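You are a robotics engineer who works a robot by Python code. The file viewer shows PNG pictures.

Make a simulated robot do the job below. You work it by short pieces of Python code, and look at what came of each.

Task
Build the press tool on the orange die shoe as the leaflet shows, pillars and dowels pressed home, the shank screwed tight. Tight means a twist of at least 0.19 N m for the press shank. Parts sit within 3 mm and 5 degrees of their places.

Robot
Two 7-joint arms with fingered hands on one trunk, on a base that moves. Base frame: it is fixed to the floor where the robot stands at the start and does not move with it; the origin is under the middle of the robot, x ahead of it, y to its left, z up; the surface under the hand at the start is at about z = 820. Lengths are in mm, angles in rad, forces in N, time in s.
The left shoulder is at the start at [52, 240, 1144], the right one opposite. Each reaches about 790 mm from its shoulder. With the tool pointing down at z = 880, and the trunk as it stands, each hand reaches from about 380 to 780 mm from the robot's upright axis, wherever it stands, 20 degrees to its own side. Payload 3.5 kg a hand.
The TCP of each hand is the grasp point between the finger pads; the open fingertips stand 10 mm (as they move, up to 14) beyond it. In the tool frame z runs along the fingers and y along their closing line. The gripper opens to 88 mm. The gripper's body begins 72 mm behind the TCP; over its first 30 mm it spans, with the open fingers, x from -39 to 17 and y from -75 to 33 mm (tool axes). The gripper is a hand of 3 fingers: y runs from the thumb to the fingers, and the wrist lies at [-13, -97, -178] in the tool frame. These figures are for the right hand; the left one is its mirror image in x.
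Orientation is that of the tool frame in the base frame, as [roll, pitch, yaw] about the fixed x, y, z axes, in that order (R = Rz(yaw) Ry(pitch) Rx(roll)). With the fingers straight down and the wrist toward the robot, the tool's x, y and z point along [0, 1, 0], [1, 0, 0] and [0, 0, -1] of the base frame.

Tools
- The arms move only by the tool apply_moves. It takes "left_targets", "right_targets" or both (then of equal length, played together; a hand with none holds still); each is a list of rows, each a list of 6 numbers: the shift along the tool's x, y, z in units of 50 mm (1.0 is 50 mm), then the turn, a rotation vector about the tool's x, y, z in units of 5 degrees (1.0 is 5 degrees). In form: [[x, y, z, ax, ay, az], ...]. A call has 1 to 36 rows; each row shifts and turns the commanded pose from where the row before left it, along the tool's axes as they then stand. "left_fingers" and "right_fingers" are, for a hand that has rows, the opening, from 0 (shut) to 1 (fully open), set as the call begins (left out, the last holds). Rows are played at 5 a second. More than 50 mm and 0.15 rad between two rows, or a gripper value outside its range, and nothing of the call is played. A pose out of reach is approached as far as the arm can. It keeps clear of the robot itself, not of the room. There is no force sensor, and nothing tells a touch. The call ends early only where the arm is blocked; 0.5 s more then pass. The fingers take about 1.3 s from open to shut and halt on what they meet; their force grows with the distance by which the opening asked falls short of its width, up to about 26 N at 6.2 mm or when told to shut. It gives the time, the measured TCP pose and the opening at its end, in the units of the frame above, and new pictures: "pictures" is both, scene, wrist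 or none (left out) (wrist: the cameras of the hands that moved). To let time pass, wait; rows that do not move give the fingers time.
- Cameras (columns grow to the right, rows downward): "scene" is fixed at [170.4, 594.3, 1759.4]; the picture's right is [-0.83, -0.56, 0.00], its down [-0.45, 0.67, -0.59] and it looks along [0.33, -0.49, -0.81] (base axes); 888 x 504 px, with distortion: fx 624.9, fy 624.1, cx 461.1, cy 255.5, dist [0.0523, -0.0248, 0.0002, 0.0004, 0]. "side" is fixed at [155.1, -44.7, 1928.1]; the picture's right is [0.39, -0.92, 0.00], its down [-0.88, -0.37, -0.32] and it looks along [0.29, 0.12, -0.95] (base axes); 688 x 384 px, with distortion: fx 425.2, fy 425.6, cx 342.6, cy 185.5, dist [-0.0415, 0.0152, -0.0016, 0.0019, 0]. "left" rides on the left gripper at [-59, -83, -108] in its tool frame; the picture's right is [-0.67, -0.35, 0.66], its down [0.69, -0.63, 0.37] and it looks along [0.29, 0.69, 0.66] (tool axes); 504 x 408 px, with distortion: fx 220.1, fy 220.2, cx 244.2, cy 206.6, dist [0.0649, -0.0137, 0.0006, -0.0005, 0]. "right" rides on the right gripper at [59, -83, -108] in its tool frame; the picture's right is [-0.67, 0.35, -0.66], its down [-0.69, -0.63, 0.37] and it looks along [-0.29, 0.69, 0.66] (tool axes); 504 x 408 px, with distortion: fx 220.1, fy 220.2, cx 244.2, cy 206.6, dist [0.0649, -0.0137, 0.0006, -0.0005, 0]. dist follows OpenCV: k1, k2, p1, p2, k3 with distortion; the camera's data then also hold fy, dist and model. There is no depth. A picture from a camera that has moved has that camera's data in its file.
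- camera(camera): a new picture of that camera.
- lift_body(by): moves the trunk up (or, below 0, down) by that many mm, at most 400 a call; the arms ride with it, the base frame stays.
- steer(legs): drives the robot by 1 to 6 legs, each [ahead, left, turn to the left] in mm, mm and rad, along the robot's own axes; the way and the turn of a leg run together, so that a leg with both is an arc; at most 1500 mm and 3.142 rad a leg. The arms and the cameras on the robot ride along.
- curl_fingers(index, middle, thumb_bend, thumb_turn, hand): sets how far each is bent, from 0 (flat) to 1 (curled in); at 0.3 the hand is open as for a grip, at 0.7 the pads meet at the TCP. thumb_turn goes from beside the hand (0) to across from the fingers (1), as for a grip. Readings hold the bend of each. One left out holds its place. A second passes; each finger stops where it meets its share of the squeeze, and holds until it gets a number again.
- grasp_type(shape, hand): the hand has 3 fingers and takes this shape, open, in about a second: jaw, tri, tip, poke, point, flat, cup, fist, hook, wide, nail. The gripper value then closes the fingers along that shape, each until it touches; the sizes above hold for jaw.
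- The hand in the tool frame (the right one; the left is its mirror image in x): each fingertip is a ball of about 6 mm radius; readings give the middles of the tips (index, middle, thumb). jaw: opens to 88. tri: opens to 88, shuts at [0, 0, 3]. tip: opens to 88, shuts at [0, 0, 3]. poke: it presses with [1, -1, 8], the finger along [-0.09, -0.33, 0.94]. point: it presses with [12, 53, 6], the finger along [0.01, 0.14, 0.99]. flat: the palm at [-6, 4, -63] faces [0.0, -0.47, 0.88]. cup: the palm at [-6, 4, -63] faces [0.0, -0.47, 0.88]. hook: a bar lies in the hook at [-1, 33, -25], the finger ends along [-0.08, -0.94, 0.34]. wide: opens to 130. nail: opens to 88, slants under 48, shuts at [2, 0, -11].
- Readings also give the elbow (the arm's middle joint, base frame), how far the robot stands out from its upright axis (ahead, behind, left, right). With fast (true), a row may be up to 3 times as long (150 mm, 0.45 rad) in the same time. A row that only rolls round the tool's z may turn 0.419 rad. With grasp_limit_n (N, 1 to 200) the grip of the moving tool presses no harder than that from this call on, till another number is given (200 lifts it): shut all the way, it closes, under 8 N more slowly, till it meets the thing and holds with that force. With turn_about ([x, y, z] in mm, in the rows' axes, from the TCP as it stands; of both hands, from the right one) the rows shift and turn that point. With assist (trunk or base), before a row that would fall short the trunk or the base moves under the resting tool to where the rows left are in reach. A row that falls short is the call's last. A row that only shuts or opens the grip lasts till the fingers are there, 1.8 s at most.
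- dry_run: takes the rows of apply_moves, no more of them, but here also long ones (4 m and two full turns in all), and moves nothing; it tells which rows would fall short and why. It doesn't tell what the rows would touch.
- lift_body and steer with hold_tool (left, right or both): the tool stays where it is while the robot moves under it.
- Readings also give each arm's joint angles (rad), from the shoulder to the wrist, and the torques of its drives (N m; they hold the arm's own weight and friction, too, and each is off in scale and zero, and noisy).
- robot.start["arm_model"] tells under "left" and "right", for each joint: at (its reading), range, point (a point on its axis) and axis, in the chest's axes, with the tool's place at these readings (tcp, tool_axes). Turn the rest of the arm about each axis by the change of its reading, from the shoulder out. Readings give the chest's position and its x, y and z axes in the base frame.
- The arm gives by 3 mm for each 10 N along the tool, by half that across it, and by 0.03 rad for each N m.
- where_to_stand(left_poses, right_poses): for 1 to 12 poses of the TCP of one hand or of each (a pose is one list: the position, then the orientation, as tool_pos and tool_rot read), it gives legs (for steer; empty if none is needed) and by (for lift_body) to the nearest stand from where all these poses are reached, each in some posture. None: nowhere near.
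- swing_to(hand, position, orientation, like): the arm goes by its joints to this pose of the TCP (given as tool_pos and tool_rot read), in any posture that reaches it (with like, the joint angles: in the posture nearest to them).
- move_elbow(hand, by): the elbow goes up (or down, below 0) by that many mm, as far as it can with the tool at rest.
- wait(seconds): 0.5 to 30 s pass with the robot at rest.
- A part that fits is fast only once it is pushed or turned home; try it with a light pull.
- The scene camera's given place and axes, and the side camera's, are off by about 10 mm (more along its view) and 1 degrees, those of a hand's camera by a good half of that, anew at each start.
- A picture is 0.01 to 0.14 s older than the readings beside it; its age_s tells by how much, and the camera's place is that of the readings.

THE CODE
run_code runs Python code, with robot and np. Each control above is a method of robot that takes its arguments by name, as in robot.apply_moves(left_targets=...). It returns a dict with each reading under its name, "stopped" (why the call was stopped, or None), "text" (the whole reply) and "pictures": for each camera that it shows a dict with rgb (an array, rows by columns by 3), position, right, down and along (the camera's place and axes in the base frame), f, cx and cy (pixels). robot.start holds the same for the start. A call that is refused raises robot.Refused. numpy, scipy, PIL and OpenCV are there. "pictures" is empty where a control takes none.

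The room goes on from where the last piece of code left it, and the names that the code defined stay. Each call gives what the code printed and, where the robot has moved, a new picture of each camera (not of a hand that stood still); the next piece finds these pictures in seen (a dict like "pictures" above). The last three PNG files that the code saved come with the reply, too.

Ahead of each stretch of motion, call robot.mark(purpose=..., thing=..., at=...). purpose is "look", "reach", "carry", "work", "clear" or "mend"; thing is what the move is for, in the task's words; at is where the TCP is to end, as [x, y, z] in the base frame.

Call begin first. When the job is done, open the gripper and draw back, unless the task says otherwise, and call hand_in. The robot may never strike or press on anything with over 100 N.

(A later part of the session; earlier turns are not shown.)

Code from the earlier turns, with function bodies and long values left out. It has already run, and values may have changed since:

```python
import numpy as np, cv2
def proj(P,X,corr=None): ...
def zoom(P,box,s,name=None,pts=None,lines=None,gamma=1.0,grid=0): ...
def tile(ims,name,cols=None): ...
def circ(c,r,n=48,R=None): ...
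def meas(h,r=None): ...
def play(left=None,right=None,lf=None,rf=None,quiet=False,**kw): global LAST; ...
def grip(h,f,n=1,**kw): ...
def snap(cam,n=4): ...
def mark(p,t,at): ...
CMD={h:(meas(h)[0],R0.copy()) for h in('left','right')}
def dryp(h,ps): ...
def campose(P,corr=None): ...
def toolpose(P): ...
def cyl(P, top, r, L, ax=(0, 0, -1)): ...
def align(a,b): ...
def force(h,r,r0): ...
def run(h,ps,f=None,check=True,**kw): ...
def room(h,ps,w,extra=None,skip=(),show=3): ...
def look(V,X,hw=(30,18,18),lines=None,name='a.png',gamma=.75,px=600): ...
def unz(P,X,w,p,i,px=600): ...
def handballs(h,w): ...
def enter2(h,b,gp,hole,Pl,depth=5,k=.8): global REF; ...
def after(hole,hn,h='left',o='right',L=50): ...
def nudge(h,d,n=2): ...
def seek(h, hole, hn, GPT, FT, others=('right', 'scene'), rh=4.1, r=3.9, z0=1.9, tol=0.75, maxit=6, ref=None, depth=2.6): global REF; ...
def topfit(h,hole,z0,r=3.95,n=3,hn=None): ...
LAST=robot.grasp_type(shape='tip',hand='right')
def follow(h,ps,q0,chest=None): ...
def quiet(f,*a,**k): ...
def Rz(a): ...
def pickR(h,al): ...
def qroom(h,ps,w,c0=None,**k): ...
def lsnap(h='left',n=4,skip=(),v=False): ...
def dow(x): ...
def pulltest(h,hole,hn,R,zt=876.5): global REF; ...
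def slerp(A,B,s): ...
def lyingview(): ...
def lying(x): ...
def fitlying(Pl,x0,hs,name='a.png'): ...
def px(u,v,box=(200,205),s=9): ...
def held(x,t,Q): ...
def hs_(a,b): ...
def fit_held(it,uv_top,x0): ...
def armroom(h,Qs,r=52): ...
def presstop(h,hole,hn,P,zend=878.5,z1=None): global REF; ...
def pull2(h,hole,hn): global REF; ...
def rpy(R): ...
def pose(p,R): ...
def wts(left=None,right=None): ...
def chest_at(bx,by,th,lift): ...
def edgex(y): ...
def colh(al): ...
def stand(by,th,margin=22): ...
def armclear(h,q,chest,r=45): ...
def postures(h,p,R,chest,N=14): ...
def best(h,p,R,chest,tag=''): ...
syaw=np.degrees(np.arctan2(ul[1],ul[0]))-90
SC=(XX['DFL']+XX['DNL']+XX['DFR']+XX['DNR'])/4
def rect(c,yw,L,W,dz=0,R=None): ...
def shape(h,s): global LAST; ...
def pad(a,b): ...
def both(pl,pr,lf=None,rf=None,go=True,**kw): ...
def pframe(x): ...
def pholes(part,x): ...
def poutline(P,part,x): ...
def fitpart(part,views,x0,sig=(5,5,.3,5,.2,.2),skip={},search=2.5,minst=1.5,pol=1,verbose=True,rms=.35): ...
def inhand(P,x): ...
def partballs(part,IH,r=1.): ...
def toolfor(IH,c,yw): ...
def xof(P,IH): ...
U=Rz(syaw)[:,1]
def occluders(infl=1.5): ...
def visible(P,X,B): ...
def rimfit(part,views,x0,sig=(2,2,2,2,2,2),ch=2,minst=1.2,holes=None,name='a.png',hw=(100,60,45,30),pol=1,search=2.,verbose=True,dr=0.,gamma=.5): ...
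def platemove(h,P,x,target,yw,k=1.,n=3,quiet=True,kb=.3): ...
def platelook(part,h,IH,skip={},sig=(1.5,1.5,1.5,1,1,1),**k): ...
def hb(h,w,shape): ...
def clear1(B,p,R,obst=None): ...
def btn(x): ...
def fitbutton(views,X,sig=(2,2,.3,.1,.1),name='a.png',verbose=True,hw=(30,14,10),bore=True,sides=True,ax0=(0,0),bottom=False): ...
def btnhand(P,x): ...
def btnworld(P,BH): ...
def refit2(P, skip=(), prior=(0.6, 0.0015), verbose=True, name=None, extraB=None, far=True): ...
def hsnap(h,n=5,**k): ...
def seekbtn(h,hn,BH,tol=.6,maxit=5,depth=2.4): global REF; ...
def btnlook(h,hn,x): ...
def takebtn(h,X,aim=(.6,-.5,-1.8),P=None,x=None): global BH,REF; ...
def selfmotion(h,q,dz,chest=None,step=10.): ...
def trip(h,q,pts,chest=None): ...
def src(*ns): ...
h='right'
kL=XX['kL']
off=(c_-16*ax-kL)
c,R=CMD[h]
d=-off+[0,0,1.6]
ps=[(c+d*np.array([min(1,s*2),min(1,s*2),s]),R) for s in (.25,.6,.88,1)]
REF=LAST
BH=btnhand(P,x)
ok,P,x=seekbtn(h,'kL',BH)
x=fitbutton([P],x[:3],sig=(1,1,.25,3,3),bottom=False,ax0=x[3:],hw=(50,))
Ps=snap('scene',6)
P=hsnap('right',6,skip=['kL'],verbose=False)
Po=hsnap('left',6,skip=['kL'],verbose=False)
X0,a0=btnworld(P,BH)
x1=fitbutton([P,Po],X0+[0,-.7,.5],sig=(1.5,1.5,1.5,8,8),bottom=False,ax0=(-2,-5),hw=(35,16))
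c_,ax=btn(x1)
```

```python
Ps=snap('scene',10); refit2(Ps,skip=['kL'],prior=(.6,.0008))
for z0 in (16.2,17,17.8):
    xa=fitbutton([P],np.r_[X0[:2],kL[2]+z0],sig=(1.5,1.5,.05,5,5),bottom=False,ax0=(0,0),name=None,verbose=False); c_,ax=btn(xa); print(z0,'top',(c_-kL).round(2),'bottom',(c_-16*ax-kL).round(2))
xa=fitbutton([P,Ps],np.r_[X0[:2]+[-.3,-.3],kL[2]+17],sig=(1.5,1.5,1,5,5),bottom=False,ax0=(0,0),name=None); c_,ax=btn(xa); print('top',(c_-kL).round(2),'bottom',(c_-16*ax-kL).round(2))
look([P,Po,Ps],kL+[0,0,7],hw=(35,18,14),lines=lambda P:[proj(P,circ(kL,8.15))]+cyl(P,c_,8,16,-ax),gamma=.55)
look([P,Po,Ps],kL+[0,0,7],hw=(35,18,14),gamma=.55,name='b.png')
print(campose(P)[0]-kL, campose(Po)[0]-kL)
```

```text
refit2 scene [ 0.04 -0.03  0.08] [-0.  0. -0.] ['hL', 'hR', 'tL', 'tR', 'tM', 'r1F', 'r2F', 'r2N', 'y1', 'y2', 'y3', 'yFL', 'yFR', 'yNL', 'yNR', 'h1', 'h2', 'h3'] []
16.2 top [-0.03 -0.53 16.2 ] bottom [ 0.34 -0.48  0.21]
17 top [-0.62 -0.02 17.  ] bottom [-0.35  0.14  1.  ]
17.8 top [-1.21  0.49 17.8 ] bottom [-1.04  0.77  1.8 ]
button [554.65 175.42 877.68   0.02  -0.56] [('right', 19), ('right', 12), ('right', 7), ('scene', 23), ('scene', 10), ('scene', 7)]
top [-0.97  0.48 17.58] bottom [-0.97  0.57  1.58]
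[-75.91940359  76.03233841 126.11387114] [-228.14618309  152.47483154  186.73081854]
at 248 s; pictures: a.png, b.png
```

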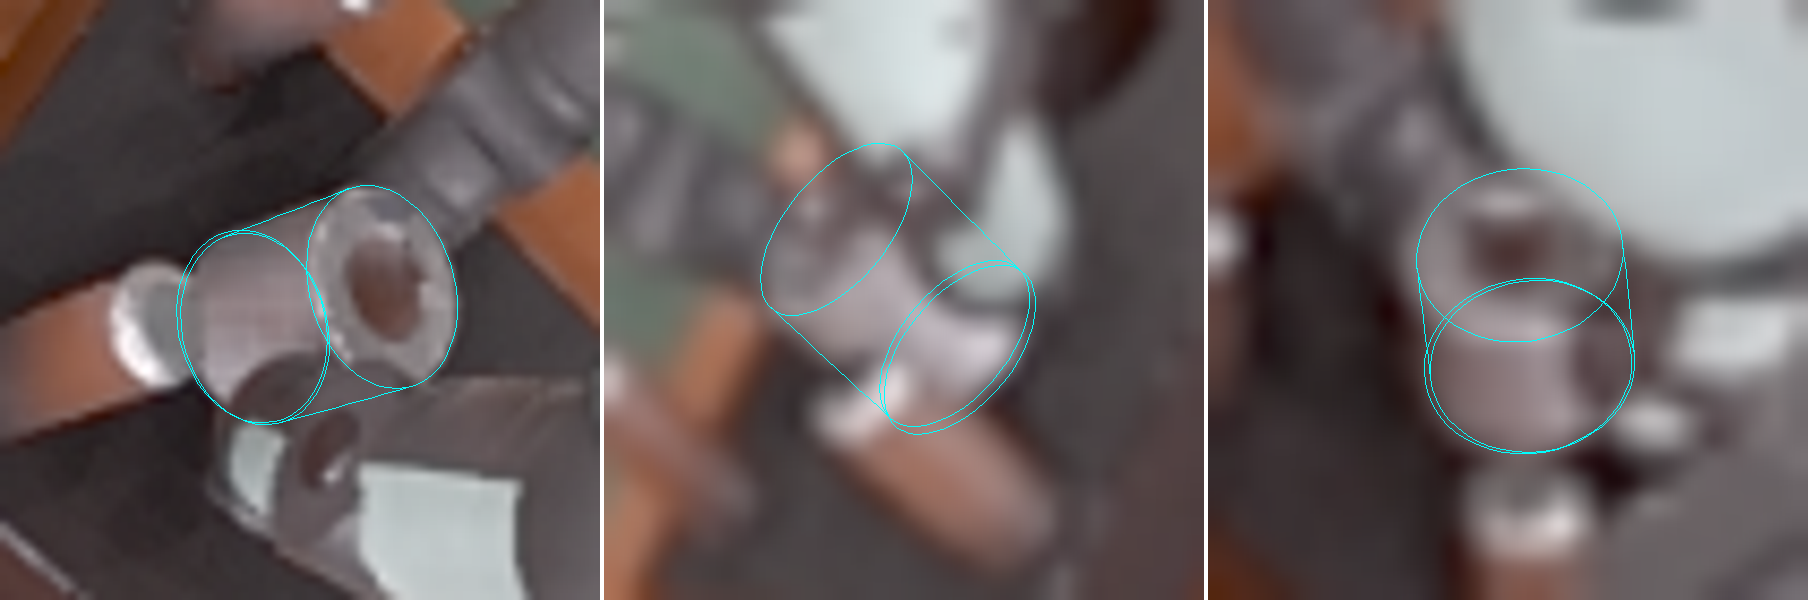

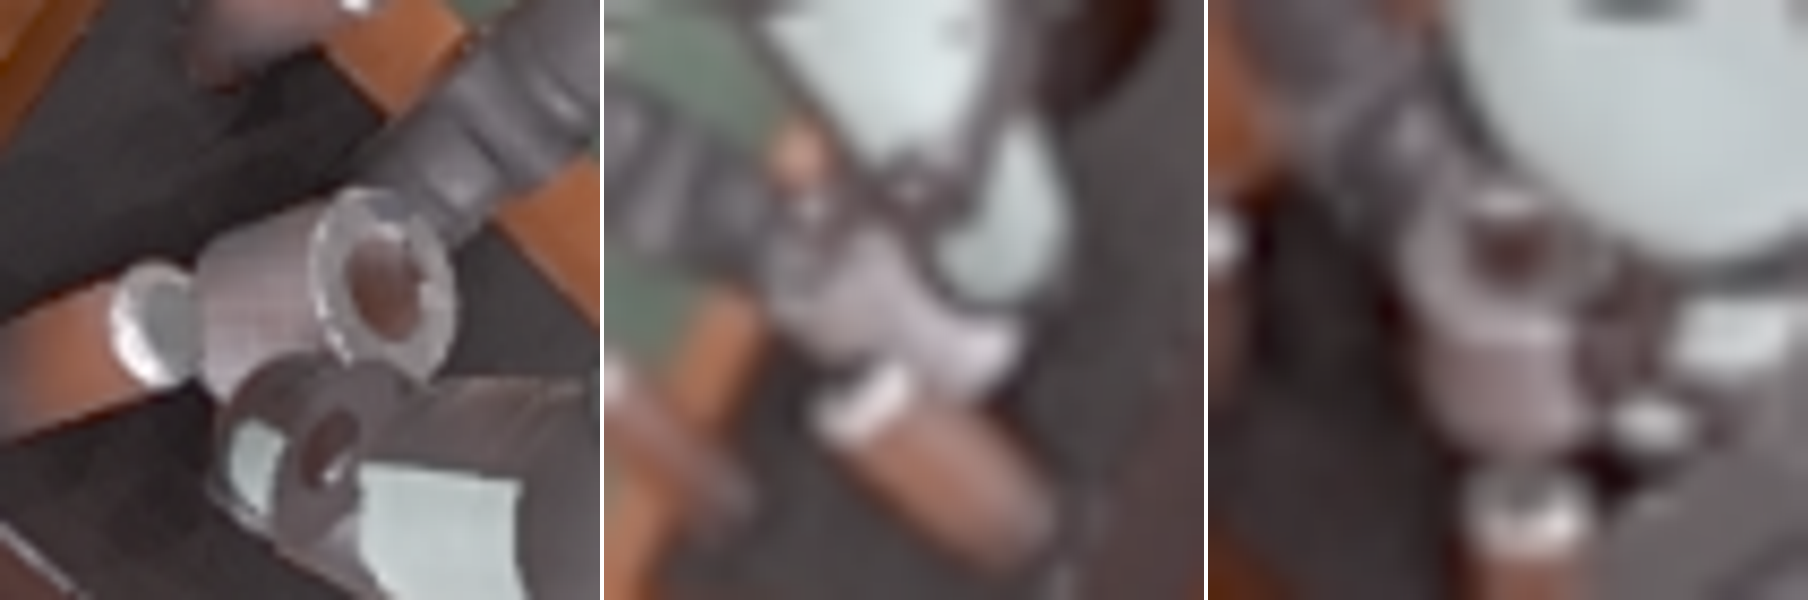

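```python
REF=LAST; t0,_=meas(h)
def bstate(BH0):
    P=hsnap(h,4,skip=['kL'],verbose=False); X0,a0=btnworld(P,BH0); x=fitbutton([P],X0,sig=(1,1,.25,5,5),bottom=False,ax0=(0,0),hw=(35,),verbose=False); c_,ax=btn(x)
    print('F',force(h,LAST,REF),'top',(c_-kL).round(2),'bottom',(c_-16*ax-kL).round(2),'rigid',(X0-kL).round(2),'tcp move',(meas(h)[0]-t0).round(2),LAST['right_fingertips']); return P,x
xa=fitbutton([P],np.r_[X0[:2],kL[2]+16.8],sig=(1.5,1.5,.05,5,5),bottom=False,ax0=(0,0),name=None,verbose=False); BH=btnhand(P,xa)
c,R=CMD[h]; play(right=[(c+[0,-.8,-.3],R),(c+[0,-.9,-2.2],R),(c+[0,-.9,-2.2],R)],quiet=True)
P,x=bstate(BH)
```

```text
F [-1.5 -0.5  3. ] top [-0.26 -1.91 16.03] bottom [ 0.61 -0.4   0.12] rigid [-0.39 -1.03 15.98] tcp move [ 0.3 -1.6 -0.1] [[-0.7, 11.1, 2.3], [-6.8, -1.9, -47.5], [-0.2, -13.2, 1.9]]
at 249 s; pictures: scene, side, a.png
```

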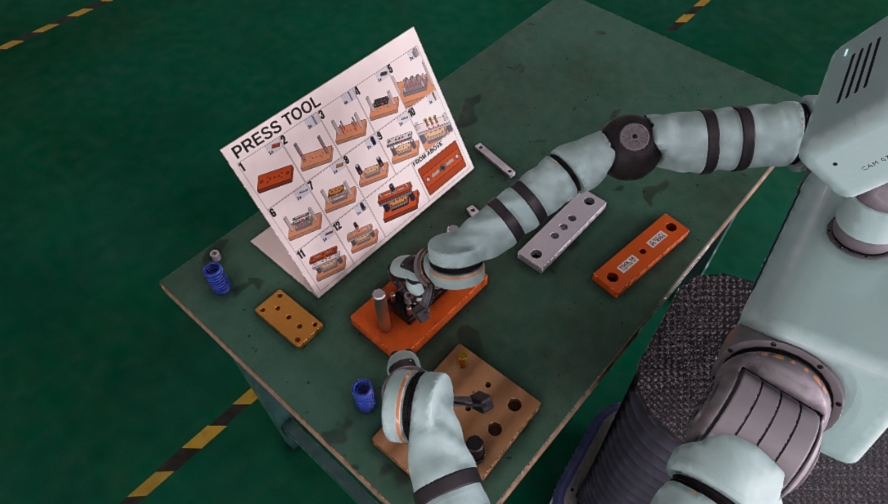

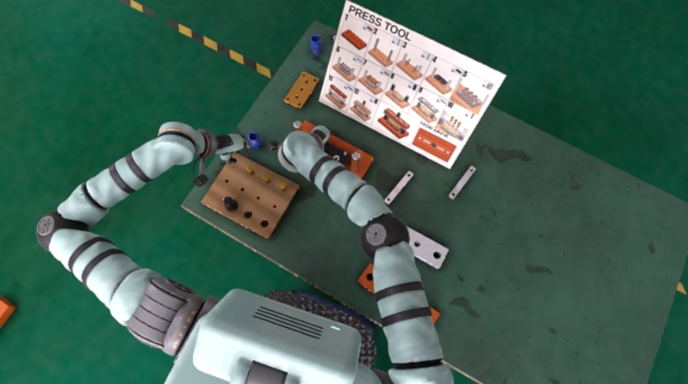

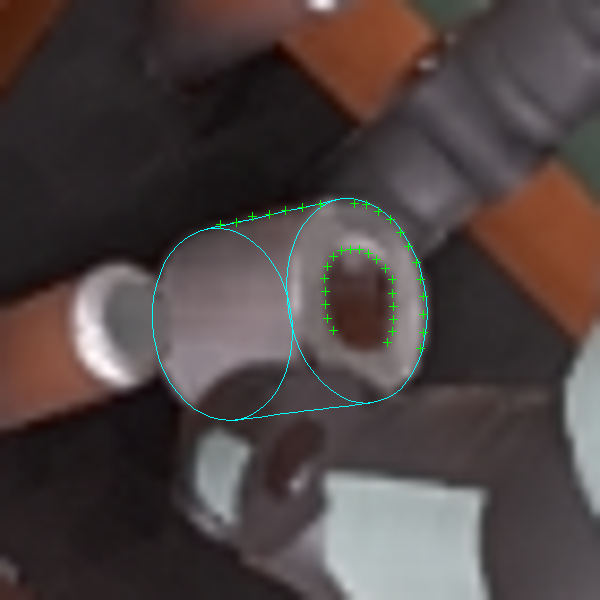

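```python
c,R=CMD[h]; play(right=[(c+[0.2,1.4,0],R),(c+[.2,1.5,-1.2],R),(c+[.2,1.5,-1.2],R)],quiet=True)
P,x=bstate(BH); Ps=snap('scene',10); refit2(Ps,skip=['kL'],prior=(.6,.0008),verbose=False); Po=hsnap('left',6,skip=['kL'],verbose=False)
look([P,Po,Ps],kL+[0,0,7],hw=(35,18,14),lines=lambda P:[proj(P,circ(kL,8.15))],gamma=.55,name='b.png')
```

```text
F [-2.1 -1.5  3.4] top [ 0.07 -0.98 15.57] bottom [ 0.71 -0.52 -0.41] rigid [ 0.06  0.01 15.48] tcp move [ 0.3 -1.4 -0.6] [[-0.7, 11.1, 2.3], [-6.8, -1.9, -47.5], [-0.2, -13.2, 1.9]]
at 250 s; pictures: scene, side, a.png, b.png
```

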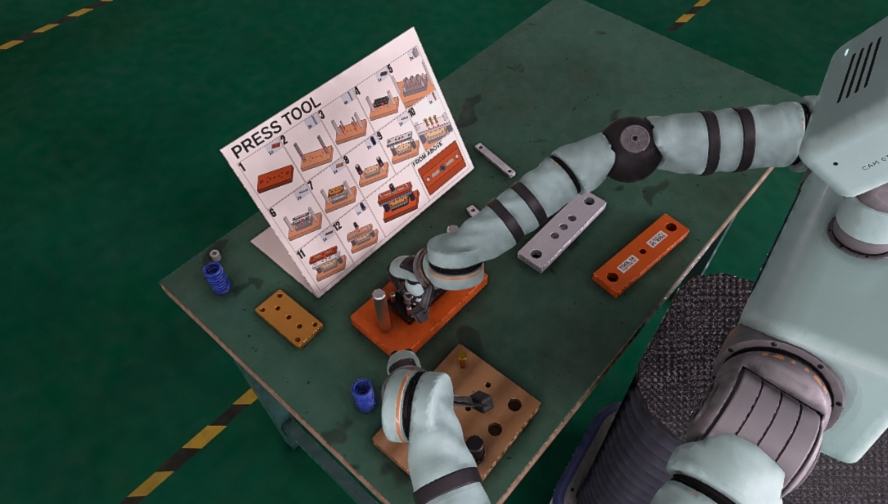

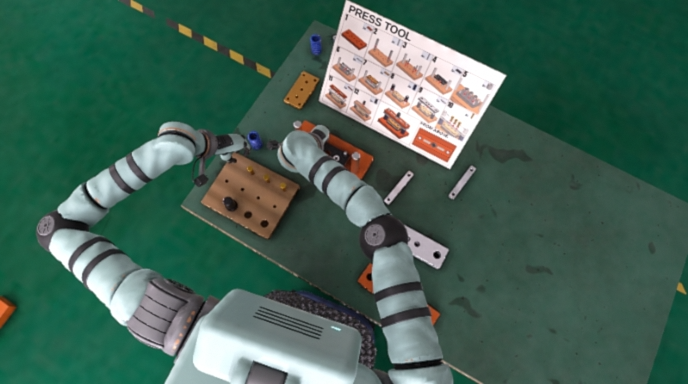

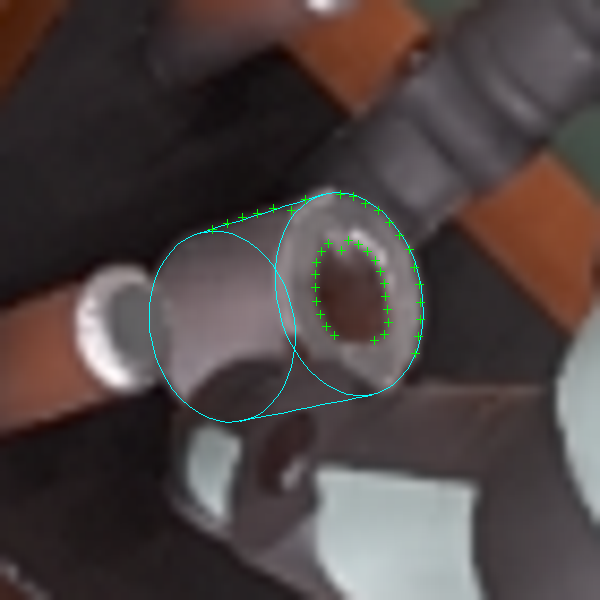

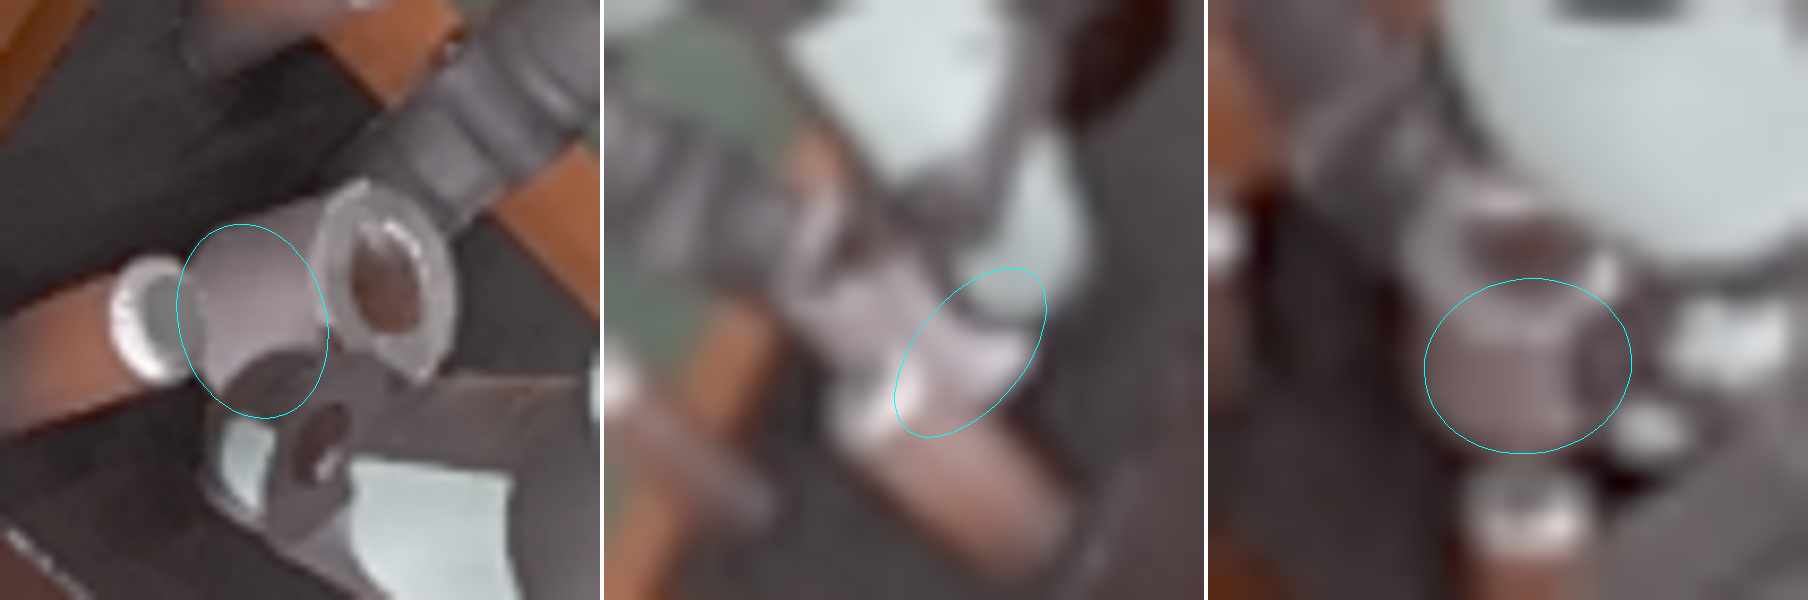

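```python
c,R=CMD[h]; play(right=[(c+[0.2,.3,-.8],R),(c+[.2,.3,-1.2],R)],quiet=True)
P,x=bstate(BH)
grip(h,.25,3)
P=hsnap(h,4,skip=['kL'],verbose=False); Ps=snap('scene',8); refit2(Ps,skip=['kL'],prior=(.6,.0008),verbose=False); Po=hsnap('left',6,skip=['kL'],verbose=False)
look([P,Po,Ps],kL+[0,0,7],hw=(35,18,14),lines=lambda P:[proj(P,circ(kL,8.15))],gamma=.55,name='b.png')
```

```text
F [-1.3 -2.2  3.5] top [ 0.2  -2.47 14.3 ] bottom [ 0.84 -0.93 -1.61] rigid [-0.05 -0.59 14.24] tcp move [ 0.2  0.4 -1.2] [[-0.7, 11.1, 2.3], [-6.8, -1.9, -47.5], [-2.1, -12.5, 1.7]]
right t 251.8 pos [557.  173.2 870.4] meas-cmd [-2.1 -1.5  2.9] rot err deg [-0.09  0.16  0.05] w 22.5 tips [[0.3, 15.8, 3.0], [-6.8, -1.9, -47.5], [-1.9, -15.7, 2.3]]
   q [1.81, -0.138, -1.728, 0.735, -2.316, 1.356, -1.944] tau [12.88, 4.19, 3.24, -1.06, -0.32, -0.09, 0.0] elb [328.5, -72.4, 1137.2] chest [15.5, 3.5, 1147.8]
at 252 s; pictures: scene, right, side, a.png, b.png
```

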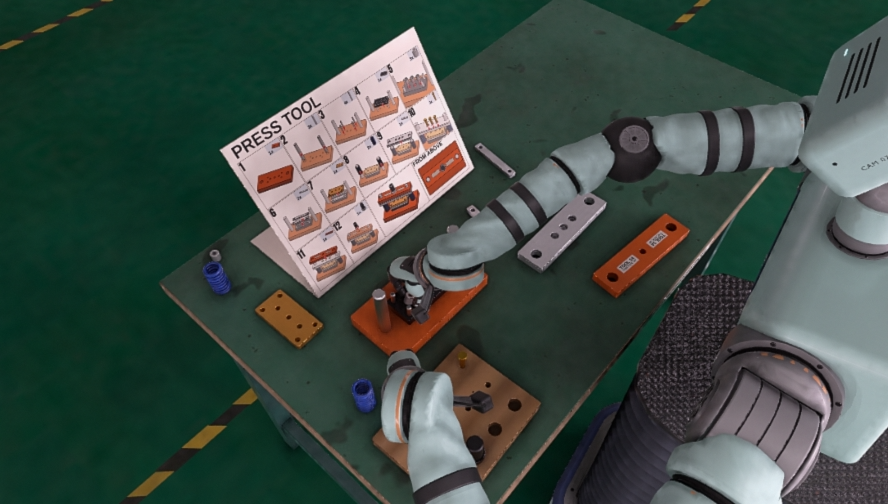

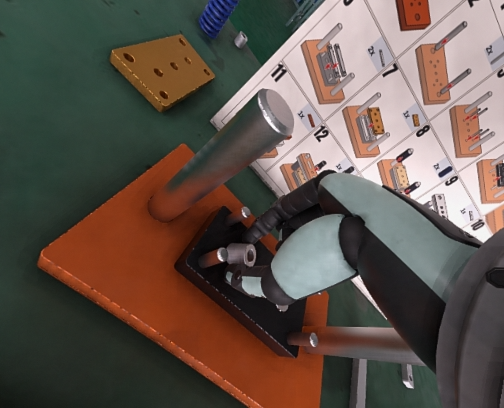

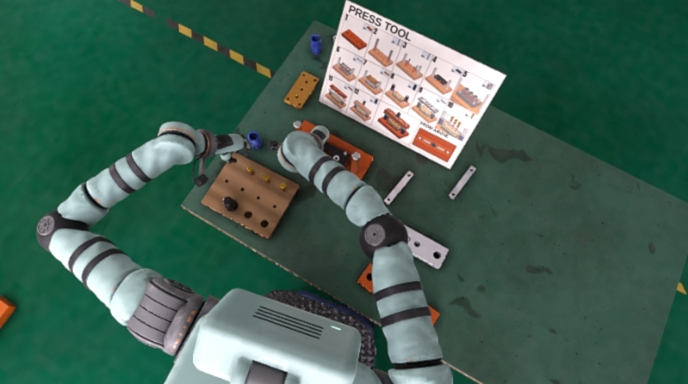

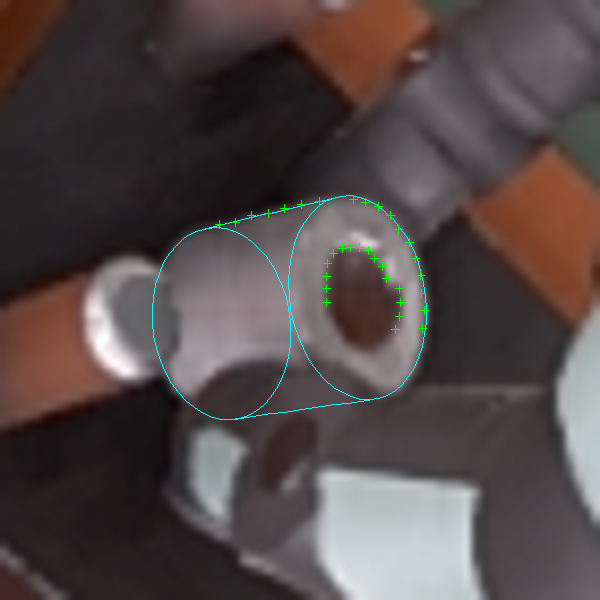

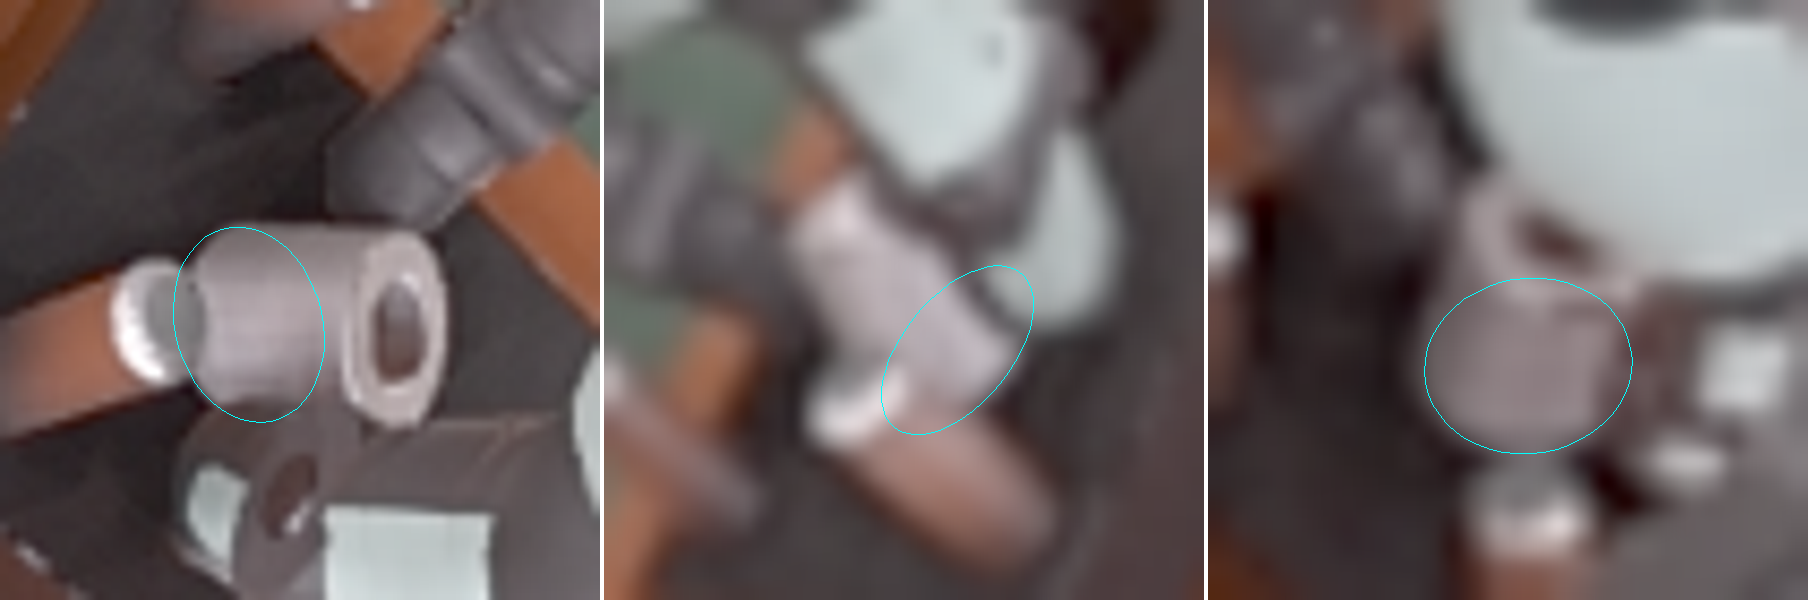

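```python
P=hsnap(h,8,skip=['kL'],verbose=True)
best=[]
for ly in(-25,-35,-45):
  for lx in (-8,5):
    ax0=np.array([lx/100,ly/100,1]); ax0/=np.linalg.norm(ax0); X=kL+[0,.5,-1]+16*ax0
    xx=fitbutton([P],X,sig=(1.5,1.5,1.5,10,10),bottom=True,ax0=(lx,ly),name=None,verbose=False); c_,ax=btn(xx); print(lx,ly,'top',(c_-kL).round(2),'bottom',(c_-16*ax-kL).round(2),xx[3:].round(1))
xx=fitbutton([P],kL+[0,-5,14.5],sig=(1.5,1.5,1.5,10,10),bottom=True,ax0=(0,-35),name=None); c_,ax=btn(xx)
look([P,Po,Ps],kL+[0,0,7],hw=(35,18,14),lines=lambda P:[proj(P,circ(kL,8.15))]+cyl(P,c_,8,16,-ax),gamma=.55,name='b.png')
t,Q=toolpose(P); print('tcp',t-kL,'tips',[(t+Q@np.array(a)-kL).round(1) for a in LAST['right_fingertips']])
```

```text
refit2 right [-0.   -0.01 -0.66] [-0.12 -0.03 -0.03] ['y1', 'y2', 'y3', 'yFL', 'yFR', 'yNL', 'yNR'] [('DFL', 0.55), ('DNL', 0.49), ('PL', 0.6)]
-8 -25 top [-1.83 -4.4  14.25] bottom [-0.24  1.12 -0.68] [-10.7 -36.9]
5 -25 top [-1.97 -4.25 14.45] bottom [-0.43  1.27 -0.49] [-10.3 -36.9]
-8 -35 top [-1.7  -4.56 14.05] bottom [-0.07  0.97 -0.87] [-11.  -37.1]
5 -35 top [-1.75 -4.48 14.13] bottom [-0.17  1.05 -0.79] [-10.6 -37.1]
-8 -45 top [-1.38 -4.86 13.63] bottom [ 0.26  0.68 -1.29] [-11.  -37.2]
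5 -45 top [-1.51 -4.75 13.78] bottom [ 0.12  0.82 -1.13] [-11.  -37.4]
button [553.85 170.48 874.27 -10.59 -37.13] [('right', 24), ('right', 12), ('right', 7), ('right', 6)]
tcp [ 0.78010711 -1.51566172 10.67850315] tips [array([16.5, -3.4,  7.6]), array([-1.8, -7.9, 58.2]), array([-15. ,  -1.2,   8.4])]
at 252 s; pictures: b.png
```

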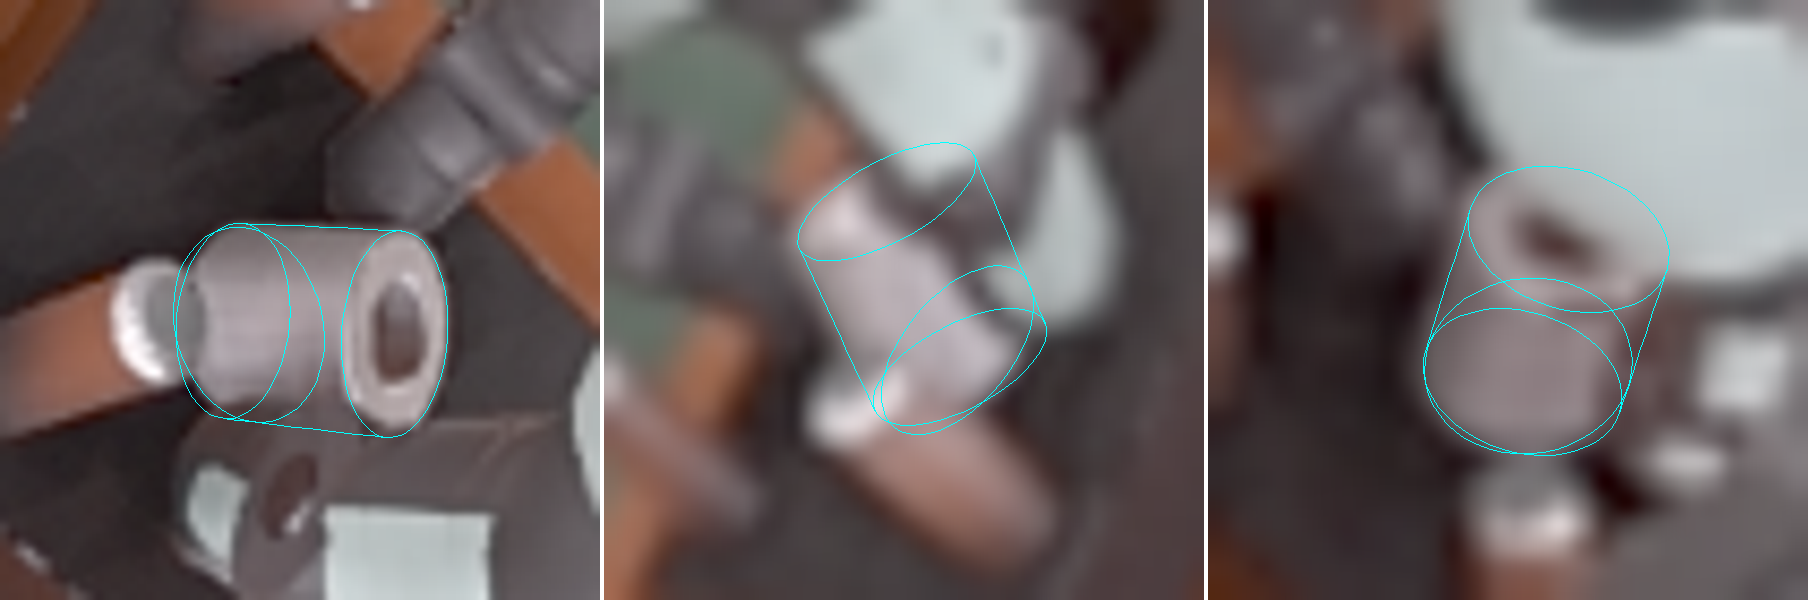

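```python
mark('mend','die button',kL+[0,0,12])
c_,ax=btn(xx); t,Q=toolpose(P); c,R=CMD[h]
dR=align(np.array([0,0,1.]),ax); print((dR@[0,0,1]).round(3),ax.round(3))
Rn=dR@R; tgt=c_-dR@Q@np.array([0,-.6,-1.6]); cn=c+(tgt-t); print(tgt-kL,cn-c)
ps=[(c+(cn-c)*min(1,s*1.5),slerp(R,Rn,s)) for s in(.15,.4,.65,.88,1)]
room(h,ps,24); print(dryp(h,ps))
Qs=follow(h,ps,LAST['right_joint angles']); armroom(h,Qs); print(Qs[-1].round(2))
for tp in([0,16.5,3],[-1.9,-16.5,2.3]): print((tgt+dR@Q@tp-kL).round(1))
```

```text
[-0.099 -0.346  0.933] [-0.099 -0.346  0.933]
[-1.03036611 -3.99423711 12.70069873] [-1.81047323 -2.47857539  2.02219557]
room [('DNL', 5.5), ('DFL', 6.5), ('pilL', 34.8)]
every row is in reach
forearm room [('pilR', 74), ('pilL', 97), ('DNR', 114)] elbow end [ 362. -140. 1135.]
[ 1.72  0.11 -1.69  1.16 -2.62  1.13 -1.37]
[15.6 -5.4 10.7]
[-17.3  -2.6   9.1]
at 252 s; pictures: scene, side
```

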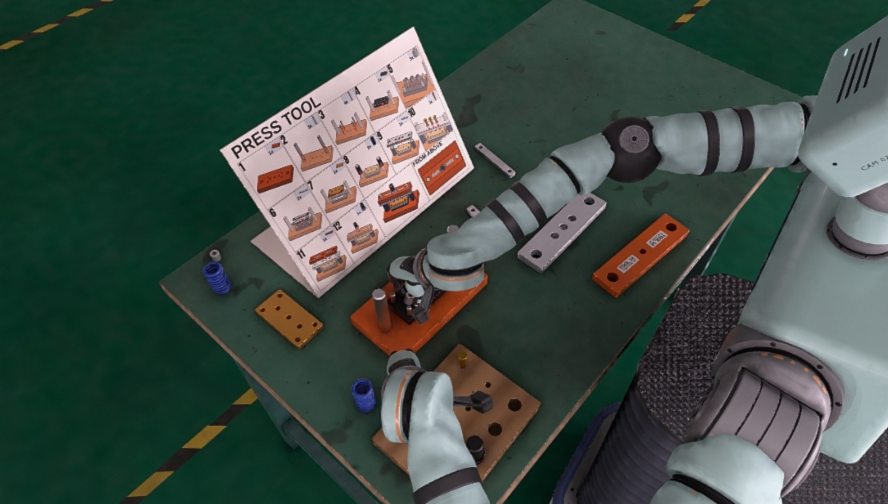

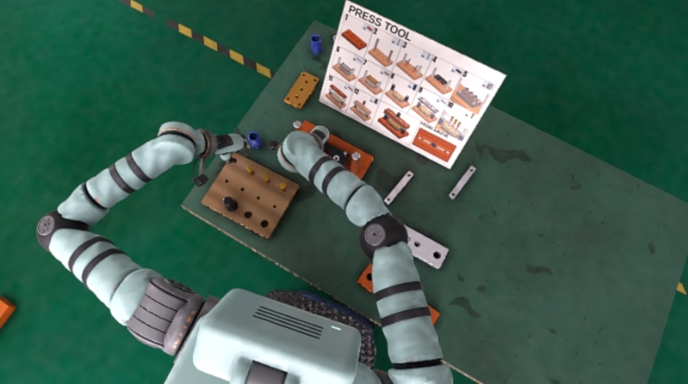

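```python
Pold=P; r=run(h,ps,f=.30)
P=hsnap(h,6,skip=['kL']); t,Q=toolpose(P)
x2=fitbutton([P],xx[:3],sig=(1.5,1.5,.8,10,10),bottom=True,ax0=xx[3:],name=None); c2,a2=btn(x2); print('one view: top',(c2-kL).round(2),'bottom',(c2-16*a2-kL).round(2),'in tool',btnhand(P,x2))
look([P],kL+[0,0,7],hw=(40,),lines=lambda P:[proj(P,circ(kL,8.15))]+cyl(P,c2,8,16,-a2),gamma=.55,name='b.png',px=900)
```

```text
right t 253.9 pos [558.4 169.5 871.9] meas-cmd [ 1.1 -2.7  2.4] rot err deg [0.17 0.28 0.  ] w 27.7 tips [[0.0, 18.7, 3.0], [-6.7, -2.7, -40.9], [-0.2, -19.7, 2.4]]
   q [1.703, 0.134, -1.66, 1.194, -2.649, 1.159, -1.393] tau [13.71, 2.69, 5.13, -0.07, -0.46, -0.11, 0.07] elb [362.8, -146.4, 1135.5] chest [14.8, 3.1, 1149.1]
refit2 right [-0.56  0.81 -1.4 ] [-0.08 -0.    0.02] ['y3', 'yNL'] [('DFL', 0.22), ('DNL', 0.22), ('PL', 0.55)]
button [553.01 170.48 875.1  -11.85 -41.02] [('right', 24), ('right', 15), ('right', 7), ('right', 9)]
one view: top [-2.61 -4.45 15.  ] bottom [-0.86  1.58  0.28] in tool (array([ 0.68273856, -3.22813092, -2.90582187]), array([-0.03233381, -0.01004204, -0.99942668]))
at 254 s; pictures: scene, right, side, b.png
```

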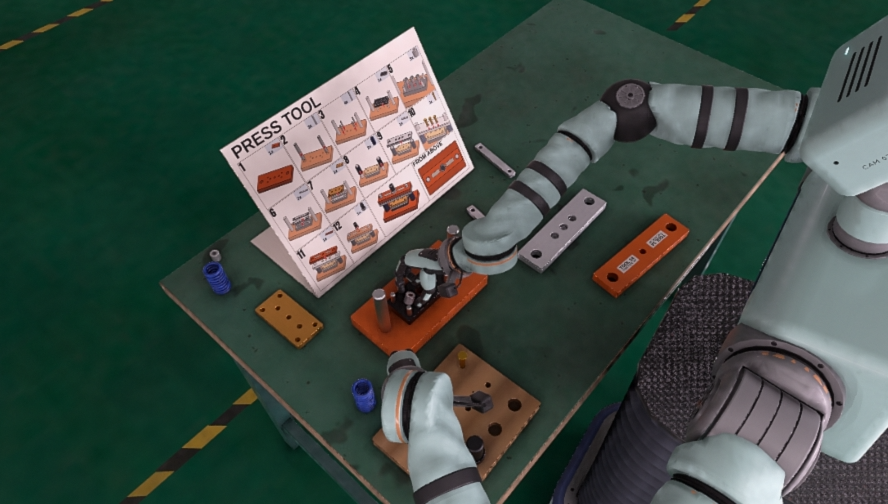

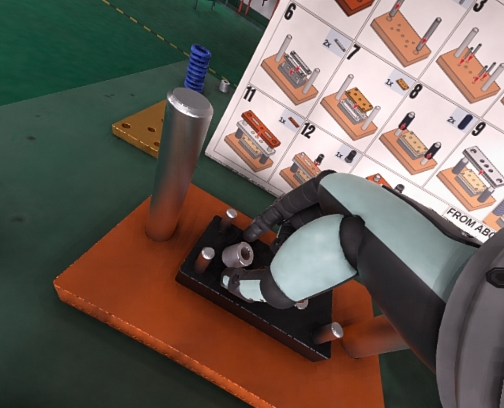

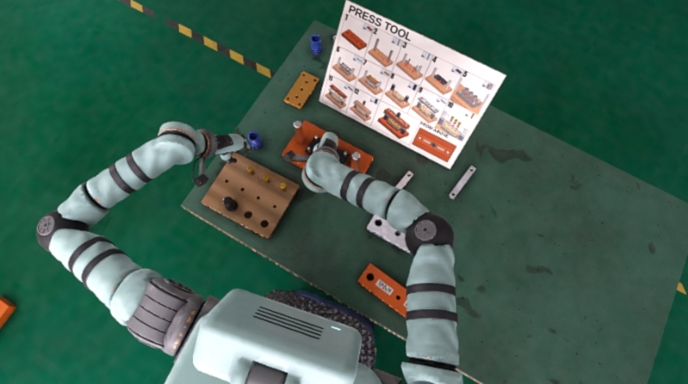

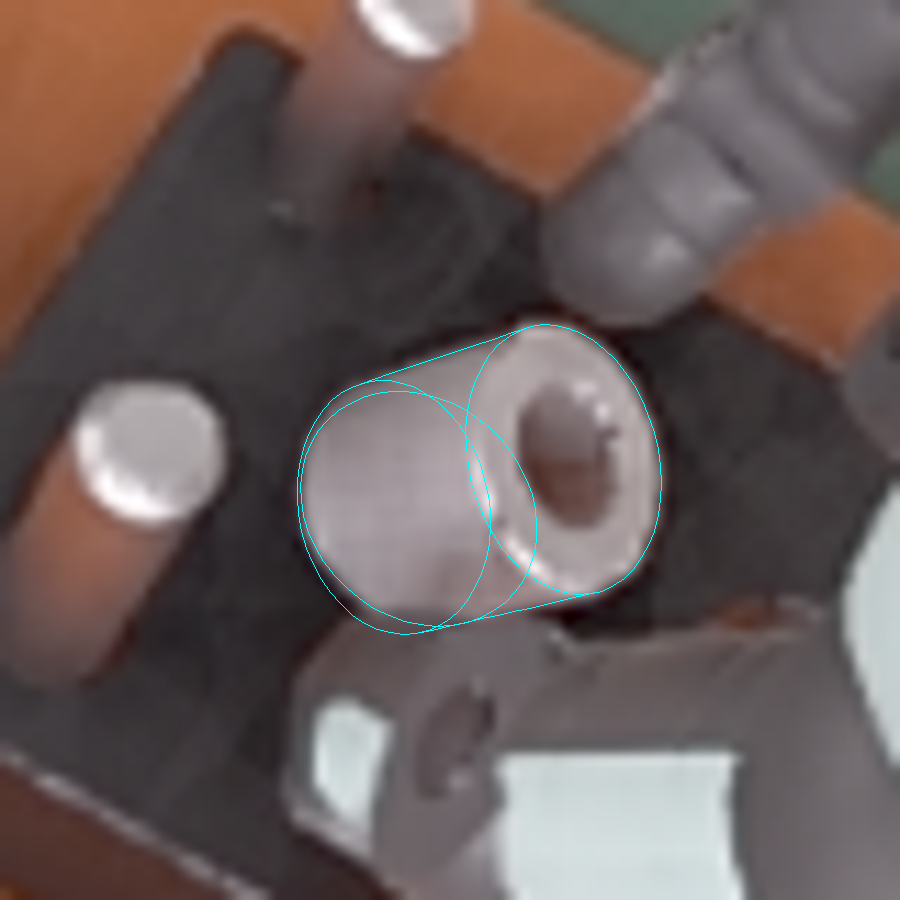

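```python
Ps=snap('scene',12); refit2(Ps,skip=['kL'],prior=(.6,.0008),verbose=False); Po=hsnap('left',8,skip=['kL'],verbose=True)
x3=fitbutton([P,Ps],x2[:3],sig=(1.5,1.5,1.5,10,10),bottom=True,ax0=x2[3:],name=None); c3,a3=btn(x3); print('right+scene: top',(c3-kL).round(2),'bottom',(c3-16*a3-kL).round(2))
xk=np.r_[SC[:2],860.1,syaw,0,0]
ims=[]
for V,w in((P,95),(Po,50),(Ps,38)):
    u=proj(V,kL-8*U).round(); ims.append(zoom(V,(u[0]-w,u[1]-w,u[0]+w,u[1]+w),450/w,lines=poutline(V,'k',xk)+cyl(V,c3,8,16,-a3),gamma=.5))
tile(ims[:2],'a.png'); tile(ims[2:],'b.png')
```

```text
refit2 left [ 0.09 -1.17  0.23] [ 0.   -0.    0.05] ['r1N'] [('DFL', 0.56), ('DNL', 0.58), ('DNR', 0.46)]
button [554.37 170.   873.33 -12.59 -41.61] [('right', 24), ('right', 14), ('right', 7), ('right', 10), ('scene', 24), ('scene', 16), ('scene', 7), ('scene', 13)]
right+scene: top [-1.25 -4.93 13.23] bottom [ 0.6   1.17 -1.44]
at 254 s; pictures: a.png, b.png
```

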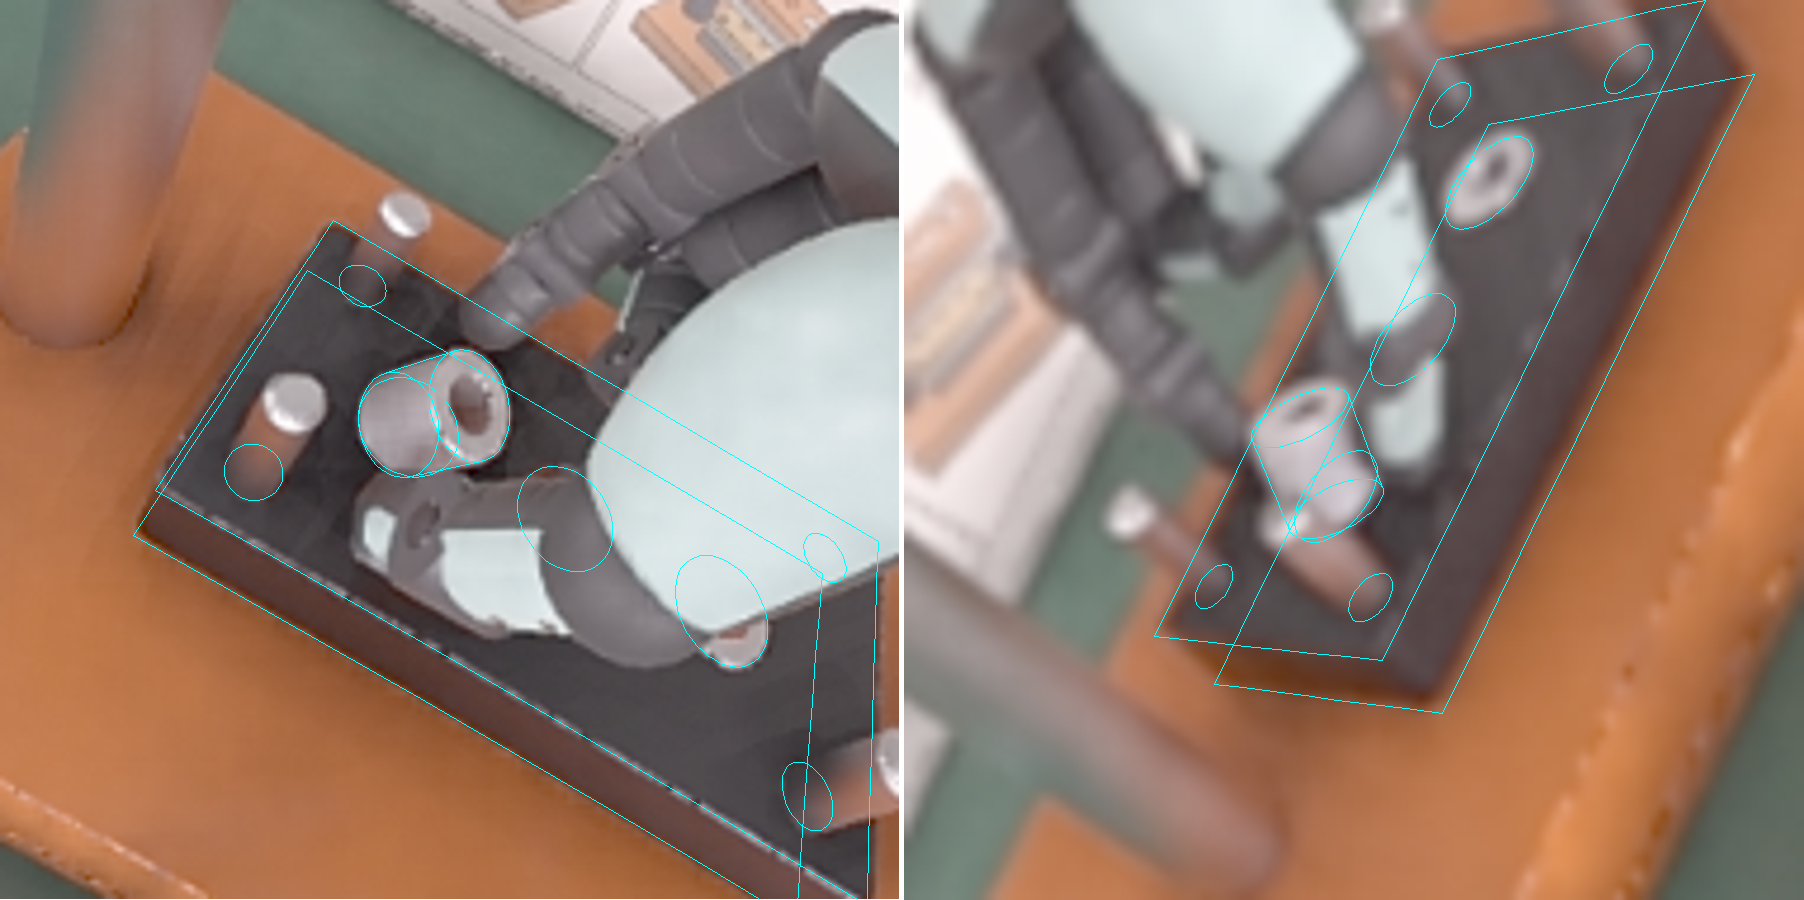

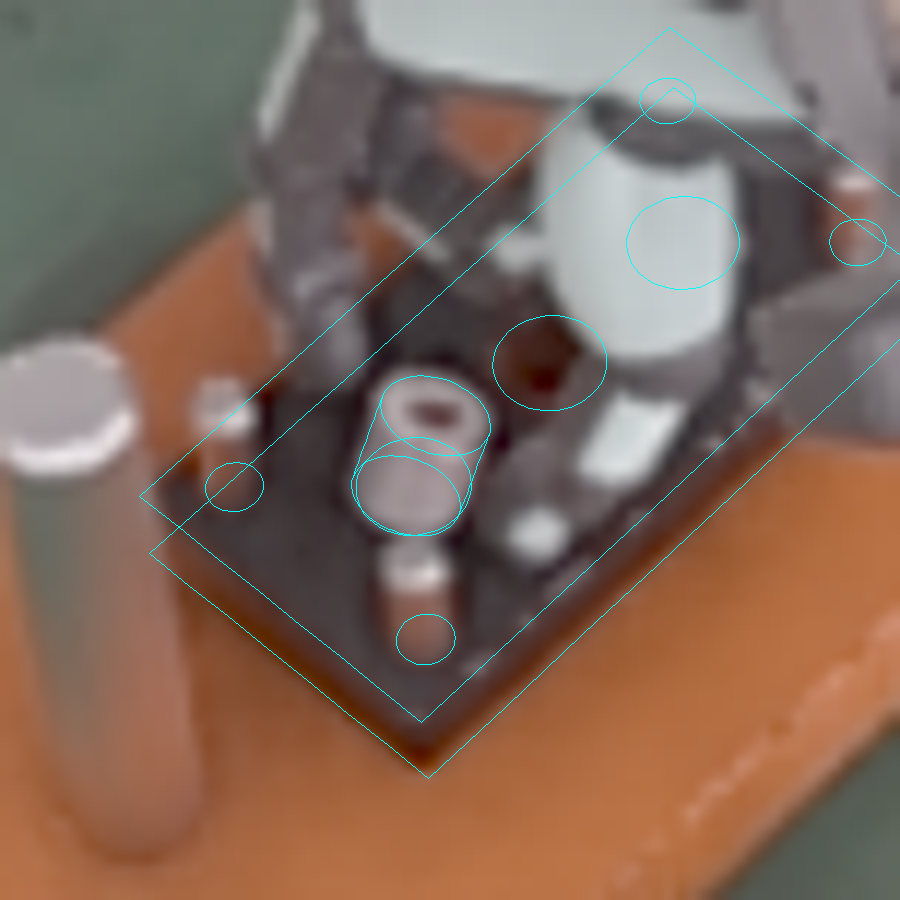

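```python
xm=(x3*2+x2)/3; print(btnhand(P,xm))
tt=btnhand(P,xm)[0]; t,Q=toolpose(P)
e=tt-np.array([.4,-.8,-1.8]); print(e)
if abs(e[1])>1.4 or abs(e[0])>.7: nudge(h,Q@e*.8)
grip(h,0,7,grasp_limit_n=5)
P=hsnap(h,6,skip=['kL']); Ps=snap('scene',10); refit2(Ps,skip=['kL'],prior=(.6,.0008),verbose=False); Po=hsnap('left',8,skip=['kL'],verbose=False)
x3=fitbutton([P,Ps],xm[:3],sig=(1.5,1.5,1.,10,10),bottom=True,ax0=xm[3:],name=None); c3,a3=btn(x3); print('right+scene: top',(c3-kL).round(2),'bottom',(c3-16*a3-kL).round(2),btnhand(P,x3))
look([P,Po,Ps],kL+[0,0,7],hw=(35,18,14),lines=lambda P:[proj(P,circ(kL,8.15))]+cyl(P,c3,8,16,-a3),gamma=.55,name='b.png')
```

```text
(array([ 0.07814977, -2.33711666, -1.83456424]), array([-0.03620784, -0.01394799, -0.99924694]))
[-0.32185023 -1.53711666 -0.03456424]
right t 256.5 pos [554.7 171.2 871.9] meas-cmd [-1.4 -1.   2.5] rot err deg [0.14 0.07 0.03] w 13.0 tips [[0.2, 11.2, 2.9], [-7.4, -3.0, -44.5], [0.3, -13.1, 2.1]]
   q [1.705, 0.134, -1.662, 1.201, -2.653, 1.162, -1.386] tau [13.89, 2.79, 5.24, 0.15, -0.32, -0.16, 0.02] elb [362.8, -148.6, 1133.2] chest [15.0, 3.1, 1149.1]
refit2 right [ 0.38 -0.02 -0.5 ] [-0.19  0.06  0.03] ['y3', 'yNL', 'yNR'] [('DFL', 0.37), ('DNL', 0.13), ('PL', 0.52)]
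button [554.22 169.69 873.26 -11.16 -43.25] [('right', 20), ('right', 12), ('right', 7), ('right', 8), ('scene', 24), ('scene', 13), ('scene', 7), ('scene', 12)]
right+scene: top [-1.4  -5.24 13.16] bottom [ 0.23  1.07 -1.45] (array([-0.33039292, -0.4094405 , -1.23599735]), array([-0.0514841 ,  0.00124468, -0.99867304]))
at 257 s; pictures: scene, right, side, b.png
```

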